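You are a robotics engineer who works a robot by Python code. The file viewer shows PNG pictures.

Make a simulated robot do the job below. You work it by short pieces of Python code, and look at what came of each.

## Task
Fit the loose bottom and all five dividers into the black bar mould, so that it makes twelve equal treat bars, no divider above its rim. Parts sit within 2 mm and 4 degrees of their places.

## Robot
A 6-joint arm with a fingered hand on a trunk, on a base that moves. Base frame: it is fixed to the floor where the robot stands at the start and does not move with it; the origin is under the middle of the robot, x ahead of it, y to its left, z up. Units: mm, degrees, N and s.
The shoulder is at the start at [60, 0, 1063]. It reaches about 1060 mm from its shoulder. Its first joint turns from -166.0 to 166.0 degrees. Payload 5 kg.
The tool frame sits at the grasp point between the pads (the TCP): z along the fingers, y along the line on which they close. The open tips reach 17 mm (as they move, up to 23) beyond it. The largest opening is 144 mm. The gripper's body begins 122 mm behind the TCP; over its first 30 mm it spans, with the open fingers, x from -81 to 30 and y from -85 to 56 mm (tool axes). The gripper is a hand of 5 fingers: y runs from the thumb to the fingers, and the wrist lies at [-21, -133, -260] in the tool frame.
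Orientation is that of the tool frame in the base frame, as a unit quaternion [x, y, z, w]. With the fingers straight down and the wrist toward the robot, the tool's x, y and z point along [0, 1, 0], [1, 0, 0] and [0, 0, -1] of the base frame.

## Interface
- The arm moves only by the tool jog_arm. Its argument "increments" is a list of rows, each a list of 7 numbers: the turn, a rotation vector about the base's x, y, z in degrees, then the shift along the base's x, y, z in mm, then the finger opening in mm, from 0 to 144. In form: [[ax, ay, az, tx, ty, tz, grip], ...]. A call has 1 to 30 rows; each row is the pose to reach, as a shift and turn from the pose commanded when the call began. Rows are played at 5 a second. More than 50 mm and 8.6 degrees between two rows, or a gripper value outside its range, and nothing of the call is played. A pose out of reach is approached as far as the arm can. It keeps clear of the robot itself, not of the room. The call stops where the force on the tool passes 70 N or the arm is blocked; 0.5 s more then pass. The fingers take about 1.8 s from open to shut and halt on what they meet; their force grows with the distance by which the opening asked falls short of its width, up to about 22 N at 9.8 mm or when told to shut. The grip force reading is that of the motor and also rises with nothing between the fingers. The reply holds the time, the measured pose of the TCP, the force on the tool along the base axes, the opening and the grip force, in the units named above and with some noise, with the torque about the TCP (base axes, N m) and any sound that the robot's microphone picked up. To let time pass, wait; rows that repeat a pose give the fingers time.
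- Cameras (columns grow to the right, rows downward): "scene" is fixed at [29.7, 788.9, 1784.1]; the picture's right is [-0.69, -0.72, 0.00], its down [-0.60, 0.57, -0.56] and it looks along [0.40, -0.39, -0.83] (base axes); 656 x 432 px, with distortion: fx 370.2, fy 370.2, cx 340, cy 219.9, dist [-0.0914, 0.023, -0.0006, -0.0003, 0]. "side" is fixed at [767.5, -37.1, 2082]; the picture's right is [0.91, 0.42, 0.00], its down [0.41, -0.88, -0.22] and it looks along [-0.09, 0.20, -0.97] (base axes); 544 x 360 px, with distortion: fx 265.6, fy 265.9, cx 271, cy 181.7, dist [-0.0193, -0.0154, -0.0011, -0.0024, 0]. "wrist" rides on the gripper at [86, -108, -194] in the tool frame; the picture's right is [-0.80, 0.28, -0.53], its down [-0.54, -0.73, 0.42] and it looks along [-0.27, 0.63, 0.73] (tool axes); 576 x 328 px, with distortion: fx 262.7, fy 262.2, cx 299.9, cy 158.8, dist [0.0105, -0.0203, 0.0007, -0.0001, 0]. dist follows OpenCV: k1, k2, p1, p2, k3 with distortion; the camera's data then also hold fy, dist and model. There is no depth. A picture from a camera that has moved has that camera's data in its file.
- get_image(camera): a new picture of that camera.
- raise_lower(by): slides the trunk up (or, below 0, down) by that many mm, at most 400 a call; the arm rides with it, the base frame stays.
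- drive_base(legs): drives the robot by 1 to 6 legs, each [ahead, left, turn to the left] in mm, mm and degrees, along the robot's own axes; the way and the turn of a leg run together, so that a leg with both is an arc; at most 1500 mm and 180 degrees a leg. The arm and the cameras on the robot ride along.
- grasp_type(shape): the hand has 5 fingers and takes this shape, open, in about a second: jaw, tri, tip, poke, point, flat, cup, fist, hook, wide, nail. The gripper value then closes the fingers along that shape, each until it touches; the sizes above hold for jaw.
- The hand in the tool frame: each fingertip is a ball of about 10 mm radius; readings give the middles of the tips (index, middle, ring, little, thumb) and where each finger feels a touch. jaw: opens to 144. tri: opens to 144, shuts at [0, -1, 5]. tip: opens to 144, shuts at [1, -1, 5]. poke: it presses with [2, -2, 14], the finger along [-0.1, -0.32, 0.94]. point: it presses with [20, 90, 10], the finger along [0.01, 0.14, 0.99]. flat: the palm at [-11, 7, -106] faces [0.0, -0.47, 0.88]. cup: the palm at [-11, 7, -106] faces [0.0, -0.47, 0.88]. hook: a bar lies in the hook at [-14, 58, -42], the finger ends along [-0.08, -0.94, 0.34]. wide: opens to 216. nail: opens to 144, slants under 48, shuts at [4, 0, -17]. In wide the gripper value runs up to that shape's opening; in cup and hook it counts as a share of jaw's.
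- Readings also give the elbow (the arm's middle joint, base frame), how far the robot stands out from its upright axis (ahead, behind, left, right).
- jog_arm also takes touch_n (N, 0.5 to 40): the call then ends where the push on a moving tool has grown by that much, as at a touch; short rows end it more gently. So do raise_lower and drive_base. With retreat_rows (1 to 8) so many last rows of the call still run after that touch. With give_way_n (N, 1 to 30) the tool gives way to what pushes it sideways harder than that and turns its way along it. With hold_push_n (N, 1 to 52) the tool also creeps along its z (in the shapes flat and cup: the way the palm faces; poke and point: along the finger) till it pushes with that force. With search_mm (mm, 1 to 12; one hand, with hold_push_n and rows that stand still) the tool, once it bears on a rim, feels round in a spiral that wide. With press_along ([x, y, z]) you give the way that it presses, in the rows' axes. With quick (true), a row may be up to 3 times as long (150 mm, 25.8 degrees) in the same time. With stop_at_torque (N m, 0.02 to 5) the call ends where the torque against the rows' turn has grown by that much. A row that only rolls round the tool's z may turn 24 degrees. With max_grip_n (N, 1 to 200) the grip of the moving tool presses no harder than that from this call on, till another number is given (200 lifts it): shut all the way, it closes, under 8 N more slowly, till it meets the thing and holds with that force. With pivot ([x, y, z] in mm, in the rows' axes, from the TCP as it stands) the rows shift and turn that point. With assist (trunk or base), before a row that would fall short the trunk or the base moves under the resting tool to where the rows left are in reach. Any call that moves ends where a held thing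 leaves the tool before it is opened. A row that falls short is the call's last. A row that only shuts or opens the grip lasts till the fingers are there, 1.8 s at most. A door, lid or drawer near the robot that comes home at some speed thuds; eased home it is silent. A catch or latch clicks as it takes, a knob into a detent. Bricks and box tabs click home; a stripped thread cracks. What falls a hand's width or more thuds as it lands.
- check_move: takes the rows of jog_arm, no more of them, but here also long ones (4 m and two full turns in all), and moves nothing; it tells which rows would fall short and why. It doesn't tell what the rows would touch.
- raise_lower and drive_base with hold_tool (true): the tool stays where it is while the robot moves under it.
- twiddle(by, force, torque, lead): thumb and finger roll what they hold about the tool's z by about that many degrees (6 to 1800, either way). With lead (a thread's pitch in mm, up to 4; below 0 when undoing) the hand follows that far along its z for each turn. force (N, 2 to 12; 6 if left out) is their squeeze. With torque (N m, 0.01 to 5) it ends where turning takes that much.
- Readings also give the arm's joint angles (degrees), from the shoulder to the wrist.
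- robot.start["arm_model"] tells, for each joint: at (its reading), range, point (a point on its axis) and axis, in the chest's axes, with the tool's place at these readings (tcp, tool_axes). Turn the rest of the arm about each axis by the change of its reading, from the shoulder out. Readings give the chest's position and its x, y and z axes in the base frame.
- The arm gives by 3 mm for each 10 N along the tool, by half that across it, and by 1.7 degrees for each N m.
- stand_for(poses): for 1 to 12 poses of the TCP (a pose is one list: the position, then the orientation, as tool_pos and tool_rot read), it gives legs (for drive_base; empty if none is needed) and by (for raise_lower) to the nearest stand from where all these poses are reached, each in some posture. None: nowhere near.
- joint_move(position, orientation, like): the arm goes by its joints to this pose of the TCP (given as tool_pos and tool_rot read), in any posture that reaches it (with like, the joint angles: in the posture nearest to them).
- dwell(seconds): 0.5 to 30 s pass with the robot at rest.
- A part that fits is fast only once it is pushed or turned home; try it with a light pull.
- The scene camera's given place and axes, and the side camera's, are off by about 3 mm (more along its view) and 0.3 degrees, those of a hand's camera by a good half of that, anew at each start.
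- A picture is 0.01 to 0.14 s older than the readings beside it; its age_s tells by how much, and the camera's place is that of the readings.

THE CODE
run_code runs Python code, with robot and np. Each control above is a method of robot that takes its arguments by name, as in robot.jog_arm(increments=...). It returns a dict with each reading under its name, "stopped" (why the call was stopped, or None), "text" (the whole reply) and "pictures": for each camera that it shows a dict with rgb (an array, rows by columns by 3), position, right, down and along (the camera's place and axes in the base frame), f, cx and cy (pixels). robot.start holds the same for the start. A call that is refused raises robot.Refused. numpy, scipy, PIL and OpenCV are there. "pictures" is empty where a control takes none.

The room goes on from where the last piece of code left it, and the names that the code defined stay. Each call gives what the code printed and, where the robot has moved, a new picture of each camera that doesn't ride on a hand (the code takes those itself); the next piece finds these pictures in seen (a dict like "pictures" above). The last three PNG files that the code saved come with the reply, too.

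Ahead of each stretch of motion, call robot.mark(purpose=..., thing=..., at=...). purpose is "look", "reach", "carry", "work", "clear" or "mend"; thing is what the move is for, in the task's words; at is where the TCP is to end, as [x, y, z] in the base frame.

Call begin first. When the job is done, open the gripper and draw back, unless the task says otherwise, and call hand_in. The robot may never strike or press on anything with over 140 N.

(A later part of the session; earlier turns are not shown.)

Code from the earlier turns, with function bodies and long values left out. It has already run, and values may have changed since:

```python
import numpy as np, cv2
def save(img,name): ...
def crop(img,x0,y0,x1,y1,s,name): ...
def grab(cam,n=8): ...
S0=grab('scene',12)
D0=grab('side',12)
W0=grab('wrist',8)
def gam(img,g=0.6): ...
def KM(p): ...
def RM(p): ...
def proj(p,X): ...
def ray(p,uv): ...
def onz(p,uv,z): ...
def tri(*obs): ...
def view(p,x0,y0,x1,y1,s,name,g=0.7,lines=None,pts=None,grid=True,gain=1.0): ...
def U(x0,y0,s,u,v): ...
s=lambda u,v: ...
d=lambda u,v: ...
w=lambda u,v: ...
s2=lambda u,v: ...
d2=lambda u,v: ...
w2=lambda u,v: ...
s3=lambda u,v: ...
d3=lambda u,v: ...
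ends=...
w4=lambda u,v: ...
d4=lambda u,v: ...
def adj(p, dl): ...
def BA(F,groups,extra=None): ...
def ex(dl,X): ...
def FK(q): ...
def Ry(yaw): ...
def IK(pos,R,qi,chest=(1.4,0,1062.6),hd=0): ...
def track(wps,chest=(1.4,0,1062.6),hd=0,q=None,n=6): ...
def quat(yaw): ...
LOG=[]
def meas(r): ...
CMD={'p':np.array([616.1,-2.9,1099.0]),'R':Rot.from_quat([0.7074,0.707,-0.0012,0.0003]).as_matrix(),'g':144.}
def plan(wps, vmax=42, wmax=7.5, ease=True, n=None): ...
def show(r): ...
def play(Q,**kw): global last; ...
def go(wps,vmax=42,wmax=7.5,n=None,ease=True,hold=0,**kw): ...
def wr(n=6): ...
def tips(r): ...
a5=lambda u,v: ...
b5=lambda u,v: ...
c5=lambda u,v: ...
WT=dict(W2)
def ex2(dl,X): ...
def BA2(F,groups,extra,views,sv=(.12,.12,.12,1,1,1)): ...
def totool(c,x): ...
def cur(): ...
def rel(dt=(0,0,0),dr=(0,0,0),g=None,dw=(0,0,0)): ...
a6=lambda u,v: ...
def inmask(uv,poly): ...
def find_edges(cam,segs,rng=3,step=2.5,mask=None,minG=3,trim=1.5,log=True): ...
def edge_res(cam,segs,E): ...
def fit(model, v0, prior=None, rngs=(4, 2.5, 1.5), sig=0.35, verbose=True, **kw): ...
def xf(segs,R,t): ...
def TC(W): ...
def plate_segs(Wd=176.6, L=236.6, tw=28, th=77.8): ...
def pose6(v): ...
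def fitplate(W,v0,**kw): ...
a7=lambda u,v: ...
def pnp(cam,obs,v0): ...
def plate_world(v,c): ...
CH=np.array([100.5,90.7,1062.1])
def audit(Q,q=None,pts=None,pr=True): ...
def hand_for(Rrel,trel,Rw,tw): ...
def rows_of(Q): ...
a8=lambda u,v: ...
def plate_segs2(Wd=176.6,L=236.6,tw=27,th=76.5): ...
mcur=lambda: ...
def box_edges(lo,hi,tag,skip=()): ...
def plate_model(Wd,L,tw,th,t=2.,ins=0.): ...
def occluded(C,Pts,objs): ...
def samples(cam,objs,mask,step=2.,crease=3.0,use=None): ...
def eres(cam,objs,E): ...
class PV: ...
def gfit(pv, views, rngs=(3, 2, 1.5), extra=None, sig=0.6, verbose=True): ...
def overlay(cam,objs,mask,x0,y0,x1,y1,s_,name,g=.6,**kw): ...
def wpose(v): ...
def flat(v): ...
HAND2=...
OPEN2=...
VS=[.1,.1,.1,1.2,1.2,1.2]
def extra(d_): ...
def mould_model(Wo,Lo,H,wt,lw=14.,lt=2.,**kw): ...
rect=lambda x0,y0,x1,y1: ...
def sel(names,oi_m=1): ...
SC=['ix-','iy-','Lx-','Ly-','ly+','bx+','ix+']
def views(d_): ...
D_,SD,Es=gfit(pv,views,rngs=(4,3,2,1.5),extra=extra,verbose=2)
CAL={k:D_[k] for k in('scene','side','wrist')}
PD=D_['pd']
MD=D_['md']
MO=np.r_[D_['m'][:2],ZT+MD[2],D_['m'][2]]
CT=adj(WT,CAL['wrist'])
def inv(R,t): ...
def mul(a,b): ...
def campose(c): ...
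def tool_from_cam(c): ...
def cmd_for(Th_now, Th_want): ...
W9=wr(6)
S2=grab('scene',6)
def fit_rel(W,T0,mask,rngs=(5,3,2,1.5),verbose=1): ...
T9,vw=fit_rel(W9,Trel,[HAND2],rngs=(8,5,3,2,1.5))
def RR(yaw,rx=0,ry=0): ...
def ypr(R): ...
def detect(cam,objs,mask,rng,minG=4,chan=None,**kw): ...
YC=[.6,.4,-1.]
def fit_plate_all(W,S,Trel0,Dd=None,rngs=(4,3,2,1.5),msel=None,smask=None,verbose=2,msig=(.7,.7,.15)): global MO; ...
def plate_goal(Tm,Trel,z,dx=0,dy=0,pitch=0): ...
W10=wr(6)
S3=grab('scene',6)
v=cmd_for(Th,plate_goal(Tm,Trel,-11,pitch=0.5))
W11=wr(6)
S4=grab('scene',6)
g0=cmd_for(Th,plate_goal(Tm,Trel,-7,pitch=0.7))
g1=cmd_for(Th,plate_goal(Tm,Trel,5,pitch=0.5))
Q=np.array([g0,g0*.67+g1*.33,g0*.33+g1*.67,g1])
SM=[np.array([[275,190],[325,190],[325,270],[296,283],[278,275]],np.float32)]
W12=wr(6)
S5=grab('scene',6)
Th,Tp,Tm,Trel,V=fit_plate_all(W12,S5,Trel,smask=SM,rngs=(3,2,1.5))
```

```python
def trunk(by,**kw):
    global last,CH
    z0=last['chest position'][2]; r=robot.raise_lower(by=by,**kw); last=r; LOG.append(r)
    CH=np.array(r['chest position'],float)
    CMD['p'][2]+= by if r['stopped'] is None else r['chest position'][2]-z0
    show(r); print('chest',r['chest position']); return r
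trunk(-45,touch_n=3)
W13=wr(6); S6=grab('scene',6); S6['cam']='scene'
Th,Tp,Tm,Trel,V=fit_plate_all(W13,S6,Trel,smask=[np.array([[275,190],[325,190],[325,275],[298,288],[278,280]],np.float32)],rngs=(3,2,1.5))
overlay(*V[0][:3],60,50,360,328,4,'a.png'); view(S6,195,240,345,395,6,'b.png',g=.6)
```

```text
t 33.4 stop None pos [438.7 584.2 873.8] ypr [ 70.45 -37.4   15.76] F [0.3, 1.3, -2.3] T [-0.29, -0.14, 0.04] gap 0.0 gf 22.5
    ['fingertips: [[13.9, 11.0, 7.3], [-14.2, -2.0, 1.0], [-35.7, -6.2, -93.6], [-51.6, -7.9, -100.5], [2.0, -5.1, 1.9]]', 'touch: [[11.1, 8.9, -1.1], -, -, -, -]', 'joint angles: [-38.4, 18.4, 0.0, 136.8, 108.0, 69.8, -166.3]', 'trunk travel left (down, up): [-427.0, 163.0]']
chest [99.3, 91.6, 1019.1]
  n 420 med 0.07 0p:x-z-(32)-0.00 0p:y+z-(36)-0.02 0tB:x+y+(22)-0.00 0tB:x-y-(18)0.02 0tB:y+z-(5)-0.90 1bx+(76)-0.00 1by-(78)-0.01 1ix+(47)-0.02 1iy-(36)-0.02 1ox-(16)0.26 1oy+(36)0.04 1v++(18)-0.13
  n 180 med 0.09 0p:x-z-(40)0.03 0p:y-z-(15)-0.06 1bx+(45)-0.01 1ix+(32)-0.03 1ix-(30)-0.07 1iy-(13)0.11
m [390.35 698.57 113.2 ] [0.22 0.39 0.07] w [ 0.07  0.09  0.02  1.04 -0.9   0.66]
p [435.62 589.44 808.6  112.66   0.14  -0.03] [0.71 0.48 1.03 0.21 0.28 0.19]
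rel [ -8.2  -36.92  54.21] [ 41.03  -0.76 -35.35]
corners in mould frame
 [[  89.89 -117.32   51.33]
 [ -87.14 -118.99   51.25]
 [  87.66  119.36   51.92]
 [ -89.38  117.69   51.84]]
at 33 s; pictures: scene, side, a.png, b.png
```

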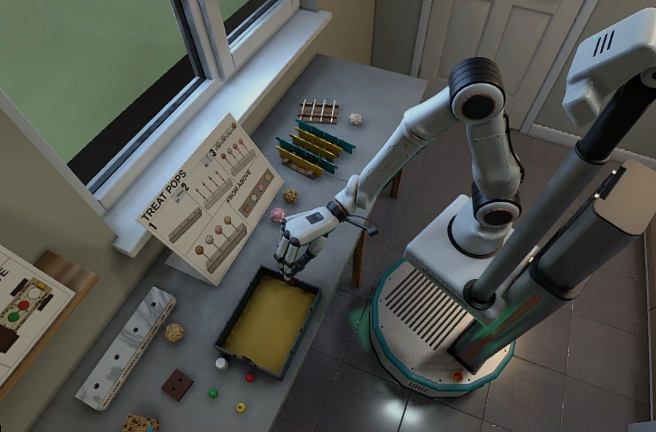

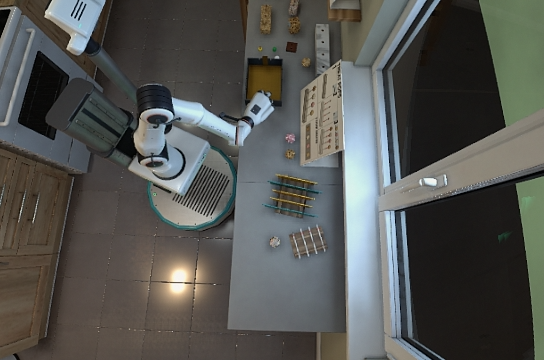

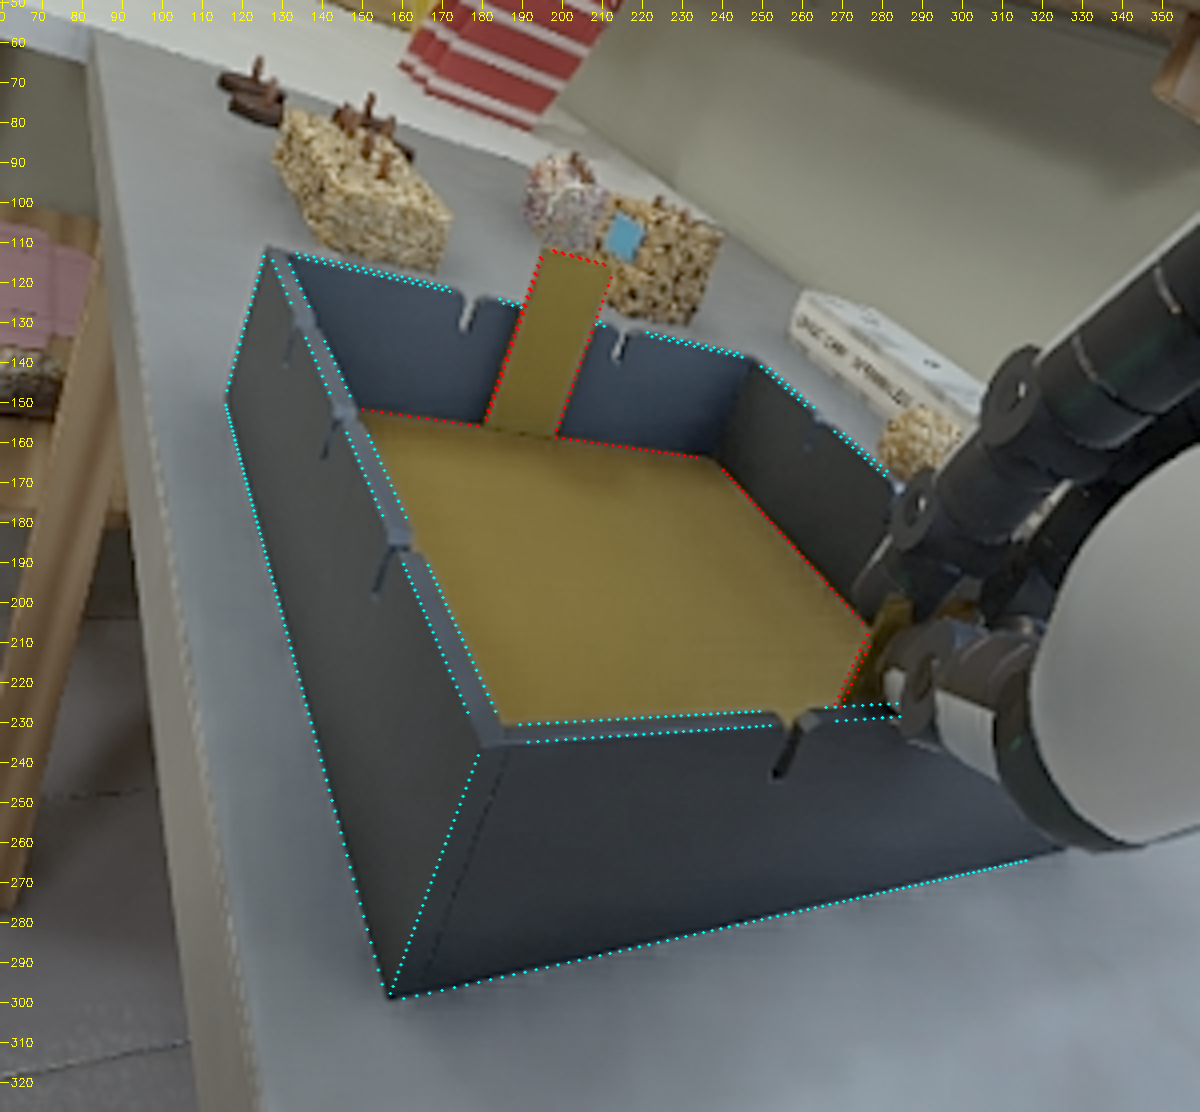

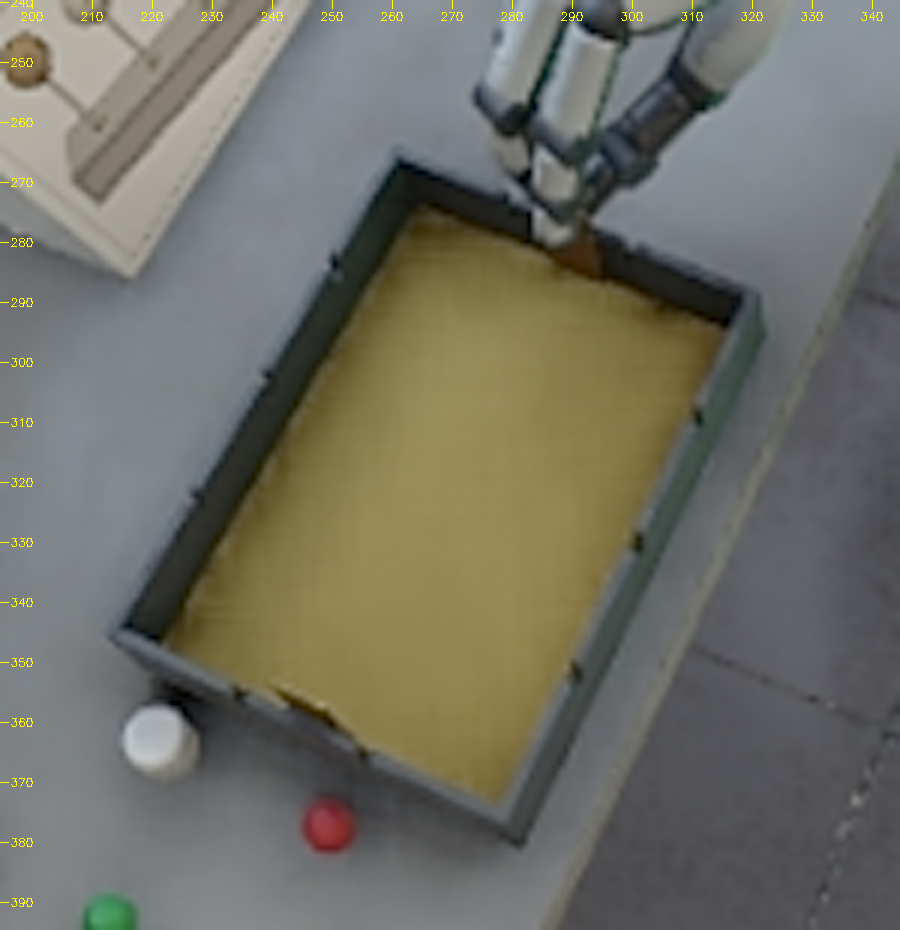

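```python
print('tool axes in plate frame\n',Trel[0].T)
def onx(c,uv,x):
    d_=ray(c,np.array(uv,float)); return c['position']+d_*(x-c['position'][0])/d_[0]
for nm,uv,x in [('thumb IP closed',(290,223),11),('thumb IP open25',U(170,130,6,695,650),12),('index DIP closed',(289,178),21),('index PIP',(313,148),22)]: print(nm,onx(CT,uv,x))
cams0={id(S0):adj(S0,CAL['scene']),id(D0):adj(D0,CAL['side']),id(W0):adj(W0,CAL['wrist']+D_['W0'])}
EN={k:tri(*[(cams0[id(p)],uv) for p,uv in o])[0] for k,o in ends.items()}
DV_={}
for k in['Y1','T1','Y2','Y3','T2']:
    a,b=EN[k+'n'],EN[k+'f']; DV_[k]=np.r_[(a+b)/2,np.degrees(np.arctan2(*(b-a)[[1,0]]))]; print(k,DV_[k],np.linalg.norm(b-a))
k='T2'; yaw=DV_[k][3]-90; hov=DV_[k][:3]+Ry(yaw)@[-29.5,0,-42]
wps=[rel(dw=(0,0,30),g=22),[450,560,965,60,-22,8,22],[590,370,1010,0,-4,0,20],[740,160,960,-68,0,0,16],np.r_[hov,yaw,0,0,14]]
Q=plan(wps); print(len(Q)); HP=np.array([[0,0,16],[86,-108,-194],[0,-90,-110],[-80,60,-100],[0,60,-60.],[-21,-133,-260]]); A=audit(Q,pts=HP)
```

```text
tool axes in plate frame
 [[ 0.82 -0.53 -0.19]
 [ 0.52  0.59  0.62]
 [-0.22 -0.61  0.76]]
thumb IP closed [ 11.   -19.92 -19.68]
thumb IP open25 [ 12.   -33.8  -23.11]
index DIP closed [21.   24.71 -6.67]
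index PIP [ 22.    42.22 -38.5 ]
Y1 [755.8  281.5  860.15  13.03] 204.0613878223904
T1 [763.8  244.95 860.55  12.98] 263.94806307302196
Y2 [772.95 207.75 858.95  13.19] 206.3527804513426
Y3 [780.1  170.7  860.15  12.88] 206.39847383156692
T2 [789.1  134.   860.35  12.71] 265.522974523863
25
[439. 584. 887.  70. -37.  16.] [ -38.   16.  137.  108.   68. -164.] e0 step 3 sign 192 zmin 875 umax 716
[440. 583. 916.  70. -37.  15.] [ -39.   11.  137.  107.   63. -157.] e0 step 7 sign 207 zmin 904 umax 716
[443. 576. 942.  67. -31.  12.] [ -42.    1.  138.  110.   45. -144.] e0 step 17 sign 224 zmin 929 umax 714
[447. 567. 958.  63. -25.   9.] [ -45.   -5.  136.  108.   29. -129.] e0 step 16 sign 234 zmin 943 umax 713
[454. 553. 970.  57. -20.   7.] [ -48.   -9.  135.   99.   16. -108.] e0 step 21 sign 242 zmin 955 umax 711
[465. 535. 980.  51. -17.   6.] [-50. -11. 134.  54.   7. -55.] e0 step 53 sign 244 zmin 964 umax 711
[480. 514. 988.  44. -14.   4.] [-51. -13. 132. -13.  11.  14.] e0 step 69 sign 243 zmin 972 umax 711
[497. 492. 994.  37. -12.   3.] [-51. -14. 131. -32.  19.  32.] e0 step 20 sign 242 zmin 978 umax 712
[515. 469. 999.  30. -10.   2.] [-50. -13. 129. -40.  27.  40.] e0 step 8 sign 238 zmin 984 umax 713
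[ 533.  445. 1004.   23.   -8.    1.] [-49. -13. 127. -45.  34.  44.] e0 step 7 sign 233 zmin 988 umax 719
[ 551.  421. 1007.   16.   -6.    1.] [-47. -12. 125. -48.  40.  47.] e0 step 6 sign 227 zmin 991 umax 727
[ 570.  398. 1009.    9.   -5.    0.] [-45. -11. 123. -51.  45.  50.] e0 step 5 sign 221 zmin 993 umax 734
[ 587.  374. 1010.    1.   -4.    0.] [-43.  -9. 121. -53.  50.  53.] e0 step 5 sign 216 zmin 994 umax 740
[ 604.  351. 1010.   -6.   -3.    0.] [-41.  -7. 119. -55.  54.  56.] e0 step 4 sign 213 zmin 994 umax 743
[ 620.  328. 1008.  -14.   -3.    0.] [-38.  -5. 117. -57.  58.  59.] e0 step 4 sign 210 zmin 992 umax 746
[ 637.  306. 1006.  -21.   -2.    0.] [-36.  -3. 114. -58.  62.  62.] e0 step 4 sign 203 zmin 990 umax 747
[ 653.  284. 1002.  -28.   -2.    0.] [-34.  -0. 112. -60.  66.  64.] e0 step 4 sign 200 zmin 986 umax 748
[669. 261. 998. -36.  -1.   0.] [-31.   3. 109. -61.  69.  67.] e0 step 4 sign 199 zmin 982 umax 747
[686. 239. 992. -43.  -1.   0.] [-29.   6. 106. -61.  73.  70.] e0 step 4 sign 202 zmin 976 umax 760
[702. 216. 985. -51.  -0.   0.] [-26.   9. 103. -62.  76.  72.] e0 step 3 sign 208 zmin 969 umax 783
[718. 192. 976. -58.  -0.   0.] [-23.  13.  99. -63.  80.  75.] e0 step 4 sign 208 zmin 960 umax 804
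[734. 168. 964. -65.  -0.   0.] [-21.  17.  95. -64.  83.  77.] e0 step 4 sign 194 zmin 948 umax 824
[749. 145. 941. -72.   0.   0.] [-18.  22.  92. -64.  84.  81.] e0 step 5 sign 186 zmin 925 umax 841
[757. 133. 915. -76.   0.   0.] [-17.  25.  92. -64.  84.  85.] e0 step 3 sign 183 zmin 899 umax 848
[760. 128. 902. -77.   0.   0.] [-16.  27.  91. -64.  83.  86.] e0 step 2 sign 183 zmin 886 umax 852
at 33 s; pictures: none, as the robot has not moved
```

```python
robot.mark(purpose='clear',thing='loose bottom',at=[440,582,930])
play(np.array([rel(dw=(0,0,0.5),g=5),rel(dw=(0,0,3),g=10),rel(dw=(0,0,9),g=16),rel(dw=(0,0,22),g=20),rel(dw=(0,0,42),dr=(0,3,-1),g=20)]))
wps=[[462,560,985,67,-10,3,20],[575,410,1020,14,0,0,18],[738,165,962,-67,0,0,15],np.r_[hov,yaw,0,0,14]]
Q=plan(wps); print(len(Q)); A=audit(Q,pts=HP,pr=False); print(A[:,:2].max(0),A[:,2:4].min(0),A[:,5:].min(0),A[:,5:].max(0))
W14=wr(6); S7=grab('scene',6); S7['cam']='scene'
view(W14,60,50,360,328,4,'a.png',g=.6); view(S7,195,240,345,395,6,'b.png',g=.6)
```

```text
t 35.5 stop None pos [438.6 581.5 915.6] ypr [ 70.41 -34.26  15.09] F [-0.1, -0.5, 0.0] T [0.02, 0.0, -0.04] gap 19.3 gf 0.0
    ['fingertips: [[13.0, 20.4, 6.3], [-12.4, 22.0, 5.7], [-34.4, -10.2, -79.1], [-51.7, -12.0, -88.2], [0.9, -20.5, 4.0]]', 'joint angles: [-39.4, 9.6, 0.0, 136.4, 106.0, 59.2, -153.1]', "joints allow a turn about the tool's z of: [40.0, -40.0]", 'trunk travel left (down, up): [-427.0, 163.0]']
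26
[ 0.  31.9] [182.2  886.35] [ -47.55   -7.83    0.     91.13  -63.87   25.84 -148.56] [-16.33  26.54   0.   135.75 105.88  84.28  86.14]
at 36 s; pictures: scene, side, a.png, b.png
```

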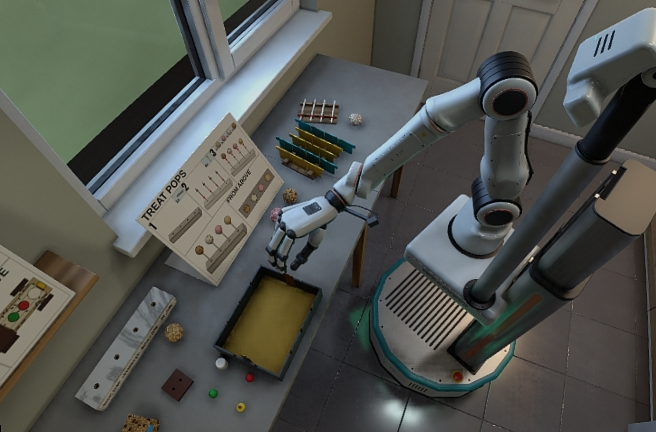

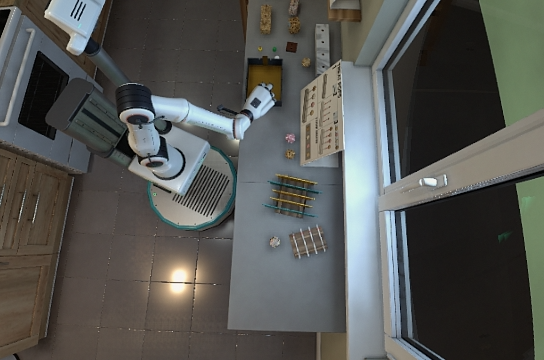

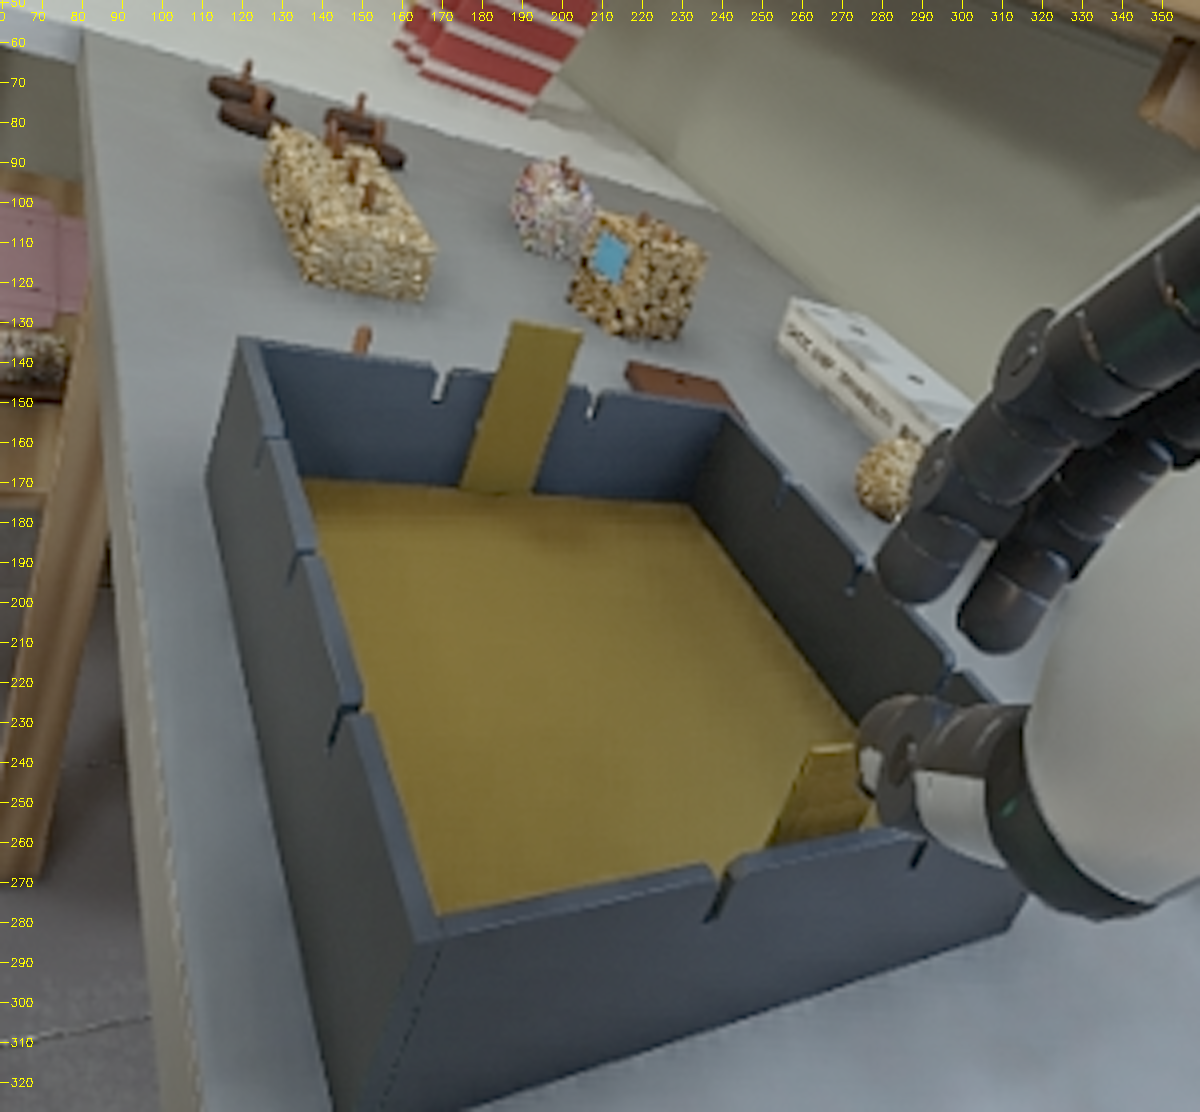

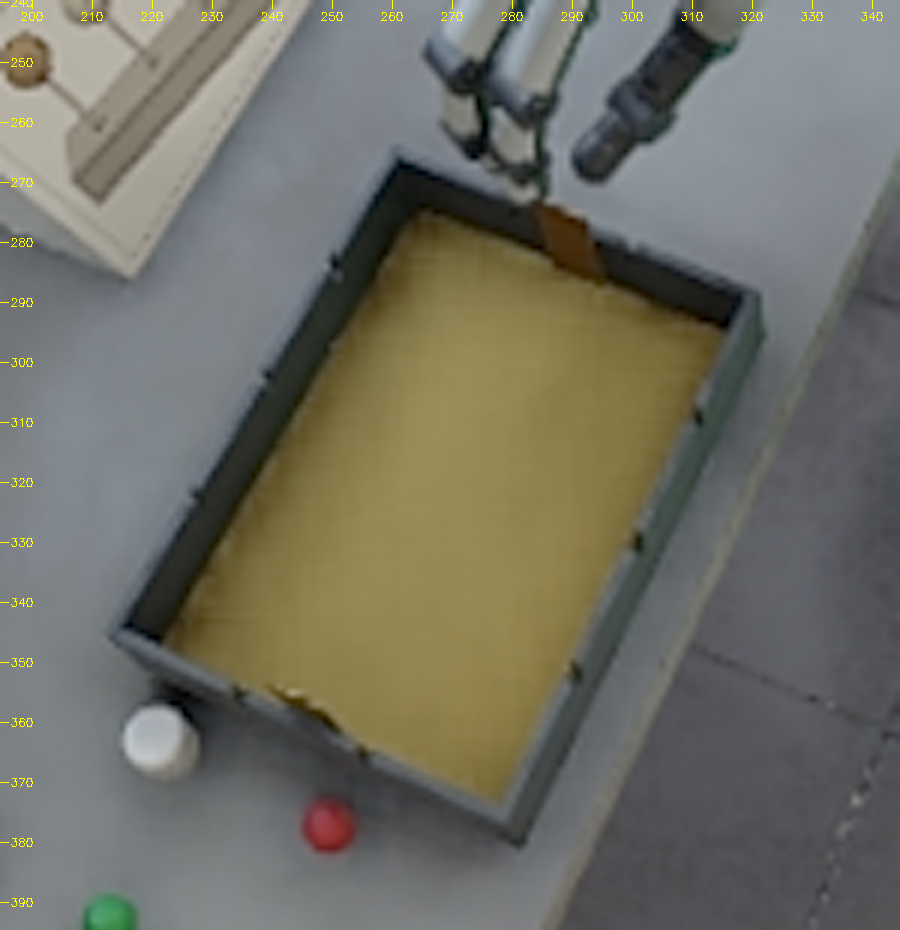

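```python
pv=PV()
pv.add('scene',CAL['scene'],[.1,.1,.1,2,2,2.5]); pv.add('wrist',CAL['wrist'],[.09,.09,.1,.55,.55,1.])
Ws={'W9':W9,'W10':W10,'W11':W11,'W12':W12,'W13':W13,'W14':W14}
for k in Ws: pv.add(k,np.zeros(6),VS)
pv.add('md',MD,[1,1,1,.5,1,.5]); pv.add('m',MO,[2,2,2,.3]); pv.add('p',[436.8,589.8,806.7,113.2,0,0],5)
Tps={}
for k,W,S_,Tr in [('W9',W9,S2,T9),('W10',W10,S3,Trel),('W11',W11,S4,Trel),('W12',W12,S5,Trel),('W13',W13,S6,Trel)]:
    Tps[k]=mul(tool_from_cam(adj(W,CAL['wrist'])),Tr)
MOUTH=['ix+','ix-','iy+','iy-','ox+','ox-','oy+','oy-','bx+','by-','v++','v--','v+-','Lx-','Ly+']
def vwm(d_):
    pm=plate_model(*PD); mm=mould_model(*d_['md']); M_=(mm,*flat(d_['m'])); V=[]
    for k,W in Ws.items():
        if k=='W14': V.append((adj(W,d_['wrist']+d_[k]),[(pm,*wpose(d_['p'])),M_],[OPEN2],{'use':lambda oi,nm,sil,uv:sil or oi==1,'crease':2.5,'chan':{0:YC}}))
        else: V.append((adj(W,d_['wrist']+d_[k]),[(plate_model(PD[0]+5,PD[1]+2,PD[2]+4,PD[3]+2),*Tps[k]),M_],[HAND2],{'use':lambda oi,nm,sil,uv:oi==1,'crease':2.5}))
    V.append((adj(S0,d_['scene']),[(pm,np.eye(3),np.array([0,0,-999.])),M_],None,{'use':lambda oi,nm,sil,uv:oi==1 and nm in SC,'crease':.01}))
    V.append((adj(S7,d_['scene']),[(pm,*wpose(d_['p'])),M_],[rect(262,200,330,274)],{'use':lambda oi,nm,sil,uv:(oi==1 and nm in['ix-','iy-','bx+','ix+']) or(oi==0 and sil),'crease':.01,'chan':{0:YC}}))
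    return V
D2,SD,Es=gfit(pv,vwm,rngs=(2.5,1.5),verbose=2)
for k in D2: print(k,D2[k],SD[k])
V=vwm(D2); Tpm=mul(inv(*flat(D2['m'])),wpose(D2['p'])); print(np.array([[sx*PD[0]/2,y,2] for y in(0,PD[1]) for sx in(1,-1)])@Tpm[0].T+Tpm[1])
overlay(*V[5][:3],100,120,330,328,5,'a.png'); view(W14,222,252,257,287,24,'b.png',g=.5); view(W11,215,272,250,307,24,'c.png',g=.5)
```

```text
n 232 med 0.13 1Lx-(21)0.07 1ix+(19)-0.79 1ix-(24)-0.04 1iy-(59)-0.08 1lx+(9)-0.05 1ox+(22)0.11 1ox-(25)0.03 1oy-(41)0.24 1v+-(12)-0.03
  n 334 med 0.12 1Lx-(8)-0.09 1Ly+(5)-0.17 1bx+(71)0.01 1by-(21)-0.01 1ix+(58)0.02 1ix-(6)-0.16 1iy-(40)-0.14 1ox+(30)-0.48 1ox-(6)-0.03 1oy+(7)0.09 1oy-(49)0.22 1v++(16)0.05 1v--(17)-0.14
  n 324 med 0.13 1bx+(75)-0.02 1by-(46)0.04 1ix+(30)0.07 1iy-(53)0.08 1ox+(26)-0.11 1oy-(59)-0.58 1v++(16)-0.05 1v--(17)-0.03
  n 428 med 0.11 1bx+(77)-0.02 1by-(62)-0.01 1ix+(53)0.04 1iy-(51)-0.19 1ox+(52)-0.03 1ox-(17)0.03 1oy+(32)0.16 1oy-(55)0.23 1v++(17)0.00 1v--(12)0.05
  n 388 med 0.09 1bx+(76)-0.01 1by-(78)0.01 1ix+(47)0.09 1iy-(35)-0.05 1ox+(47)-0.08 1ox-(16)0.20 1oy+(33)-0.04 1oy-(36)0.00 1v++(18)0.00
  n 507 med 0.10 0p:x-z-(37)-0.06 0p:y+z-(20)0.16 0tA:x+y+(7)0.16 0tB:x+y+(5)0.05 0tB:x-y-(16)0.01 0tB:y+z-(7)-0.27 1bx+(81)0.01 1by-(67)-0.02 1ix+(55)0.08 1ix-(3)-0.19 1iy-(40)-0.09 1ox+(55)-0.14 1ox-(22)0.12 1oy+(33)0.04 1oy-(42)0.18 1v++(16)0.03
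  n 215 med 0.10 1Lx-(37)0.01 1Ly-(24)-0.05 1bx+(45)-0.04 1ix+(32)-0.65 1ix-(30)-0.11 1iy-(21)0.09 1ly+(26)-0.03
  n 190 med 0.10 0p:x-z-(40)0.20 0p:y-z-(21)-0.17 0tA:x+y-(4)-0.12 0tA:x-y+(3)-0.01 1bx+(45)0.04 1ix+(31)-0.05 1ix-(30)-0.00 1iy-(10)0.38
scene [-0.32  0.11  0.16 -0.85 -0.02  0.72] [0.07 0.07 0.08 1.37 1.39 1.67]
wrist [-0.    0.    0.05 -0.31  1.46 -0.17] [0.06 0.07 0.05 0.52 0.52 0.84]
W9 [-0.03  0.02  0.01 -0.26  0.66 -0.18] [0.09 0.08 0.08 0.73 0.65 0.61]
W10 [-0.05  0.01 -0.03  0.82 -0.33  0.55] [0.06 0.05 0.06 0.54 0.56 0.54]
W11 [ 0.03 -0.03  0.02 -1.1  -0.09 -0.5 ] [0.07 0.06 0.07 0.55 0.55 0.59]
W12 [ 0.02  0.01  0.01  0.06  0.21 -0.51] [0.06 0.05 0.06 0.52 0.53 0.53]
W13 [ 0.06  0.02 -0.03  0.72 -0.26  0.25] [0.05 0.05 0.06 0.52 0.54 0.56]
W14 [-0.02  0.02  0.08  0.13 -0.45  0.58] [0.06 0.05 0.06 0.52 0.54 0.53]
md [189.15 248.44  55.37   4.87  14.04   2.47] [0.37 0.5  0.17 0.05 0.15 0.5 ]
m [390.08 698.57 857.14 113.22] [0.76 0.92 0.79 0.08]
p [434.75 590.13 808.33 112.67   0.11   0.43] [0.81 0.98 1.12 0.13 0.2  0.26]
[[  90.24 -116.41   50.15]
 [ -86.79 -118.13   51.47]
 [  87.93  120.27   50.62]
 [ -89.09  118.55   51.94]]
at 36 s; pictures: a.png, b.png, c.png
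```

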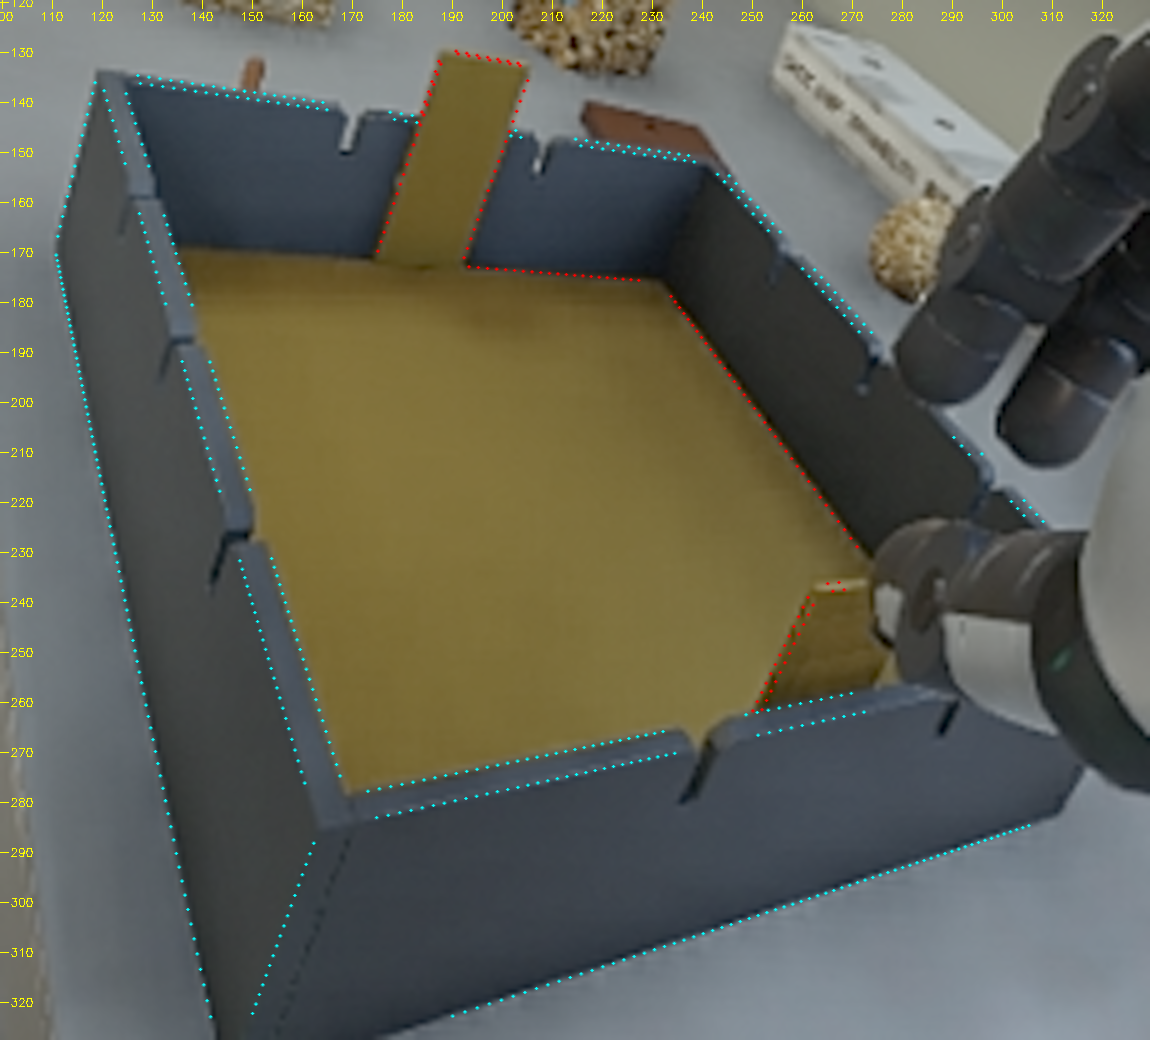

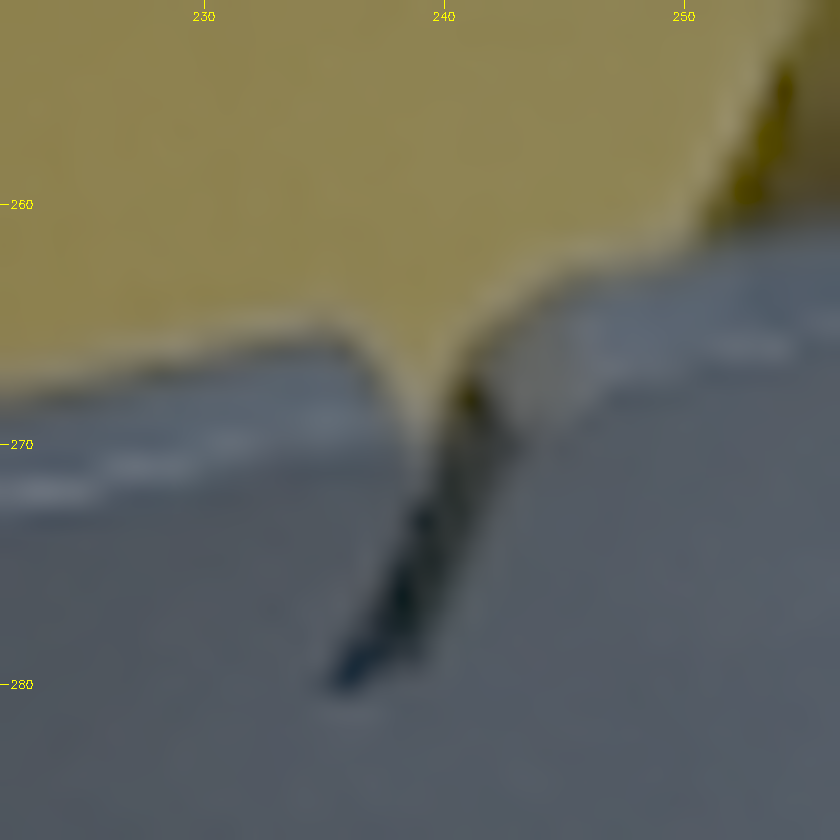

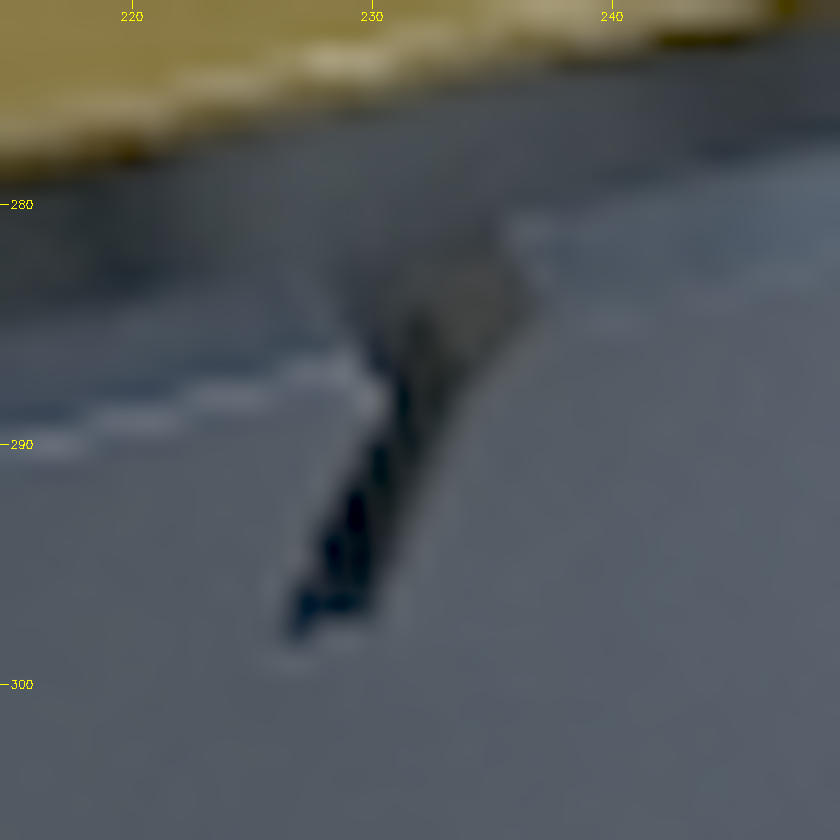

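```python
MD=D2['md']; MO=D2['m']; CAL['scene']=D2['scene']; CAL['wrist']=D2['wrist']; CT=adj(WT,CAL['wrist']); Tm=flat(MO)
def onplane(c,uv,T,ax,val):
    Ti=inv(*T); o_=Ti[0]@c['position']+Ti[1]; d_=Ti[0]@ray(c,np.array(uv,float)); return o_+d_*(val-o_[ax])/d_[ax]
c14=V[5][0]; c11=V[2][0]
for uv in [(236.7,269.7),(247,268),(239.3,271.7),(243.2,270.3),(235,280.3),(239,279.3),(287,266.5),(289.3,266)]: print('W14',uv,onplane(c14,uv,Tm,1,-MD[1]/2))
for uv in [(228.3,286.5),(237.2,284.2),(230.4,288.5),(233.8,287.7),(226.2,298.3),(230,297.2)]: print('W11',uv,onplane(c11,uv,Tm,1,-MD[1]/2))
for uv in [(168.6,150.3),(207,154)]: print('far',uv,onplane(c14,uv,Tm,1,MD[1]/2-MD[3]))
for uv in [(142,236.3),(132,195.5),(124,166)]: print('side',uv,onplane(c14,uv,Tm,0,MD[0]/2))
robot.mark(purpose='reach',thing='first teal (long) divider',at=[float(hov[0]),float(hov[1]),857.])
play(Q)
W15=wr(6)
view(W15,40,40,400,328,3,'a.png',g=.7,pts=np.array(list(EN.values())))
```

```text
W14 (236.7, 269.7) [  35.5  -124.22    0.05]
W14 (247, 268) [  24.76 -124.22    0.78]
W14 (239.3, 271.7) [  31.57 -124.22    3.41]
W14 (243.2, 270.3) [  27.89 -124.22    2.72]
W14 (235, 280.3) [  31.85 -124.22   13.61]
W14 (239, 279.3) [  27.78 -124.22   13.6 ]
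W14 (287, 266.5) [ -29.39 -124.22   12.2 ]
W14 (289.3, 266) [ -32.72 -124.22   12.3 ]
W11 (228.3, 286.5) [  34.89 -124.22   -0.77]
W11 (237.2, 284.2) [  26.16 -124.22   -1.12]
W11 (230.4, 288.5) [  31.57 -124.22    2.42]
W11 (233.8, 287.7) [  28.17 -124.22    2.43]
W11 (226.2, 298.3) [  31.18 -124.22   14.02]
W11 (230, 297.2) [  27.43 -124.22   13.88]
far (168.6, 150.3) [ 30.25 119.35  13.5 ]
far (207, 154) [-29.24 119.35  11.79]
side (142, 236.3) [ 94.58 -59.42  12.67]
side (132, 195.5) [94.58 -0.8  10.8 ]
side (124, 166) [94.58 58.65 11.11]
t 41.4 stop None pos [759.7 126.5 902.9] ypr [-77.48  -0.02   0.23] F [0.5, -0.1, 0.6] T [0.03, 0.02, 0.01] gap 14.1 gf 0.0
    ['fingertips: [[13.3, 16.5, 6.4], [-12.1, 17.7, 6.1], [-34.4, -10.2, -79.1], [-52.6, -11.9, -87.5], [-0.6, -18.5, 3.8]]', 'joint angles: [-16.3, 26.0, 0.0, 91.7, -63.6, 83.2, 86.4]', "joints allow a turn about the tool's z of: [80.0, -70.0]", 'trunk travel left (down, up): [-427.0, 163.0]']
at 41 s; pictures: scene, side, a.png
```

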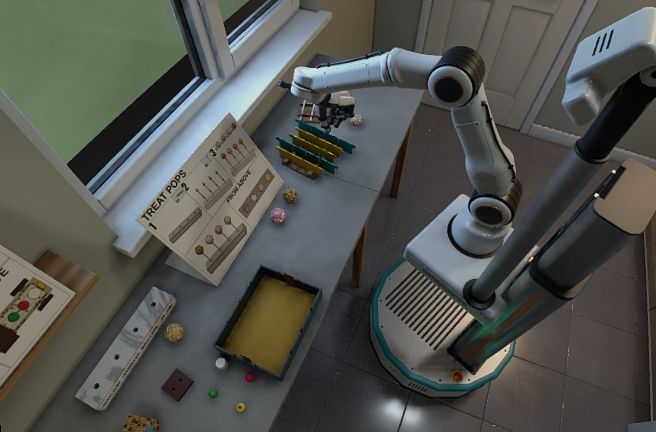

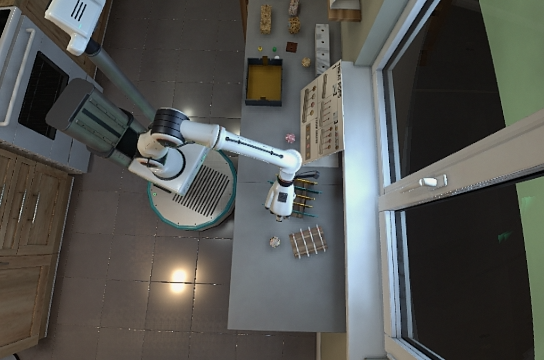

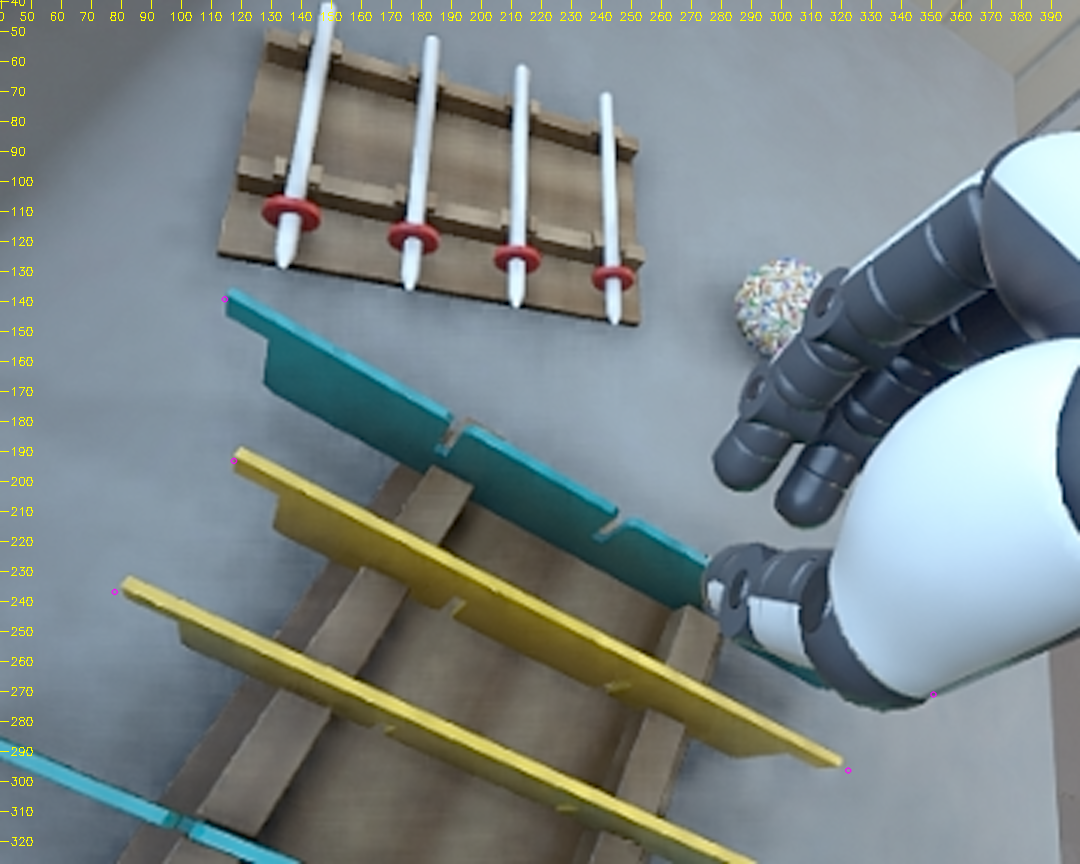

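```python
view(W15,105,128,215,208,10,'a.png',g=.7)
view(W15,105,180,215,260,10,'b.png',g=.7)
view(W15,225,200,345,305,9,'c.png',g=.7)
```

```text
at 41 s; pictures: a.png, b.png, c.png
```

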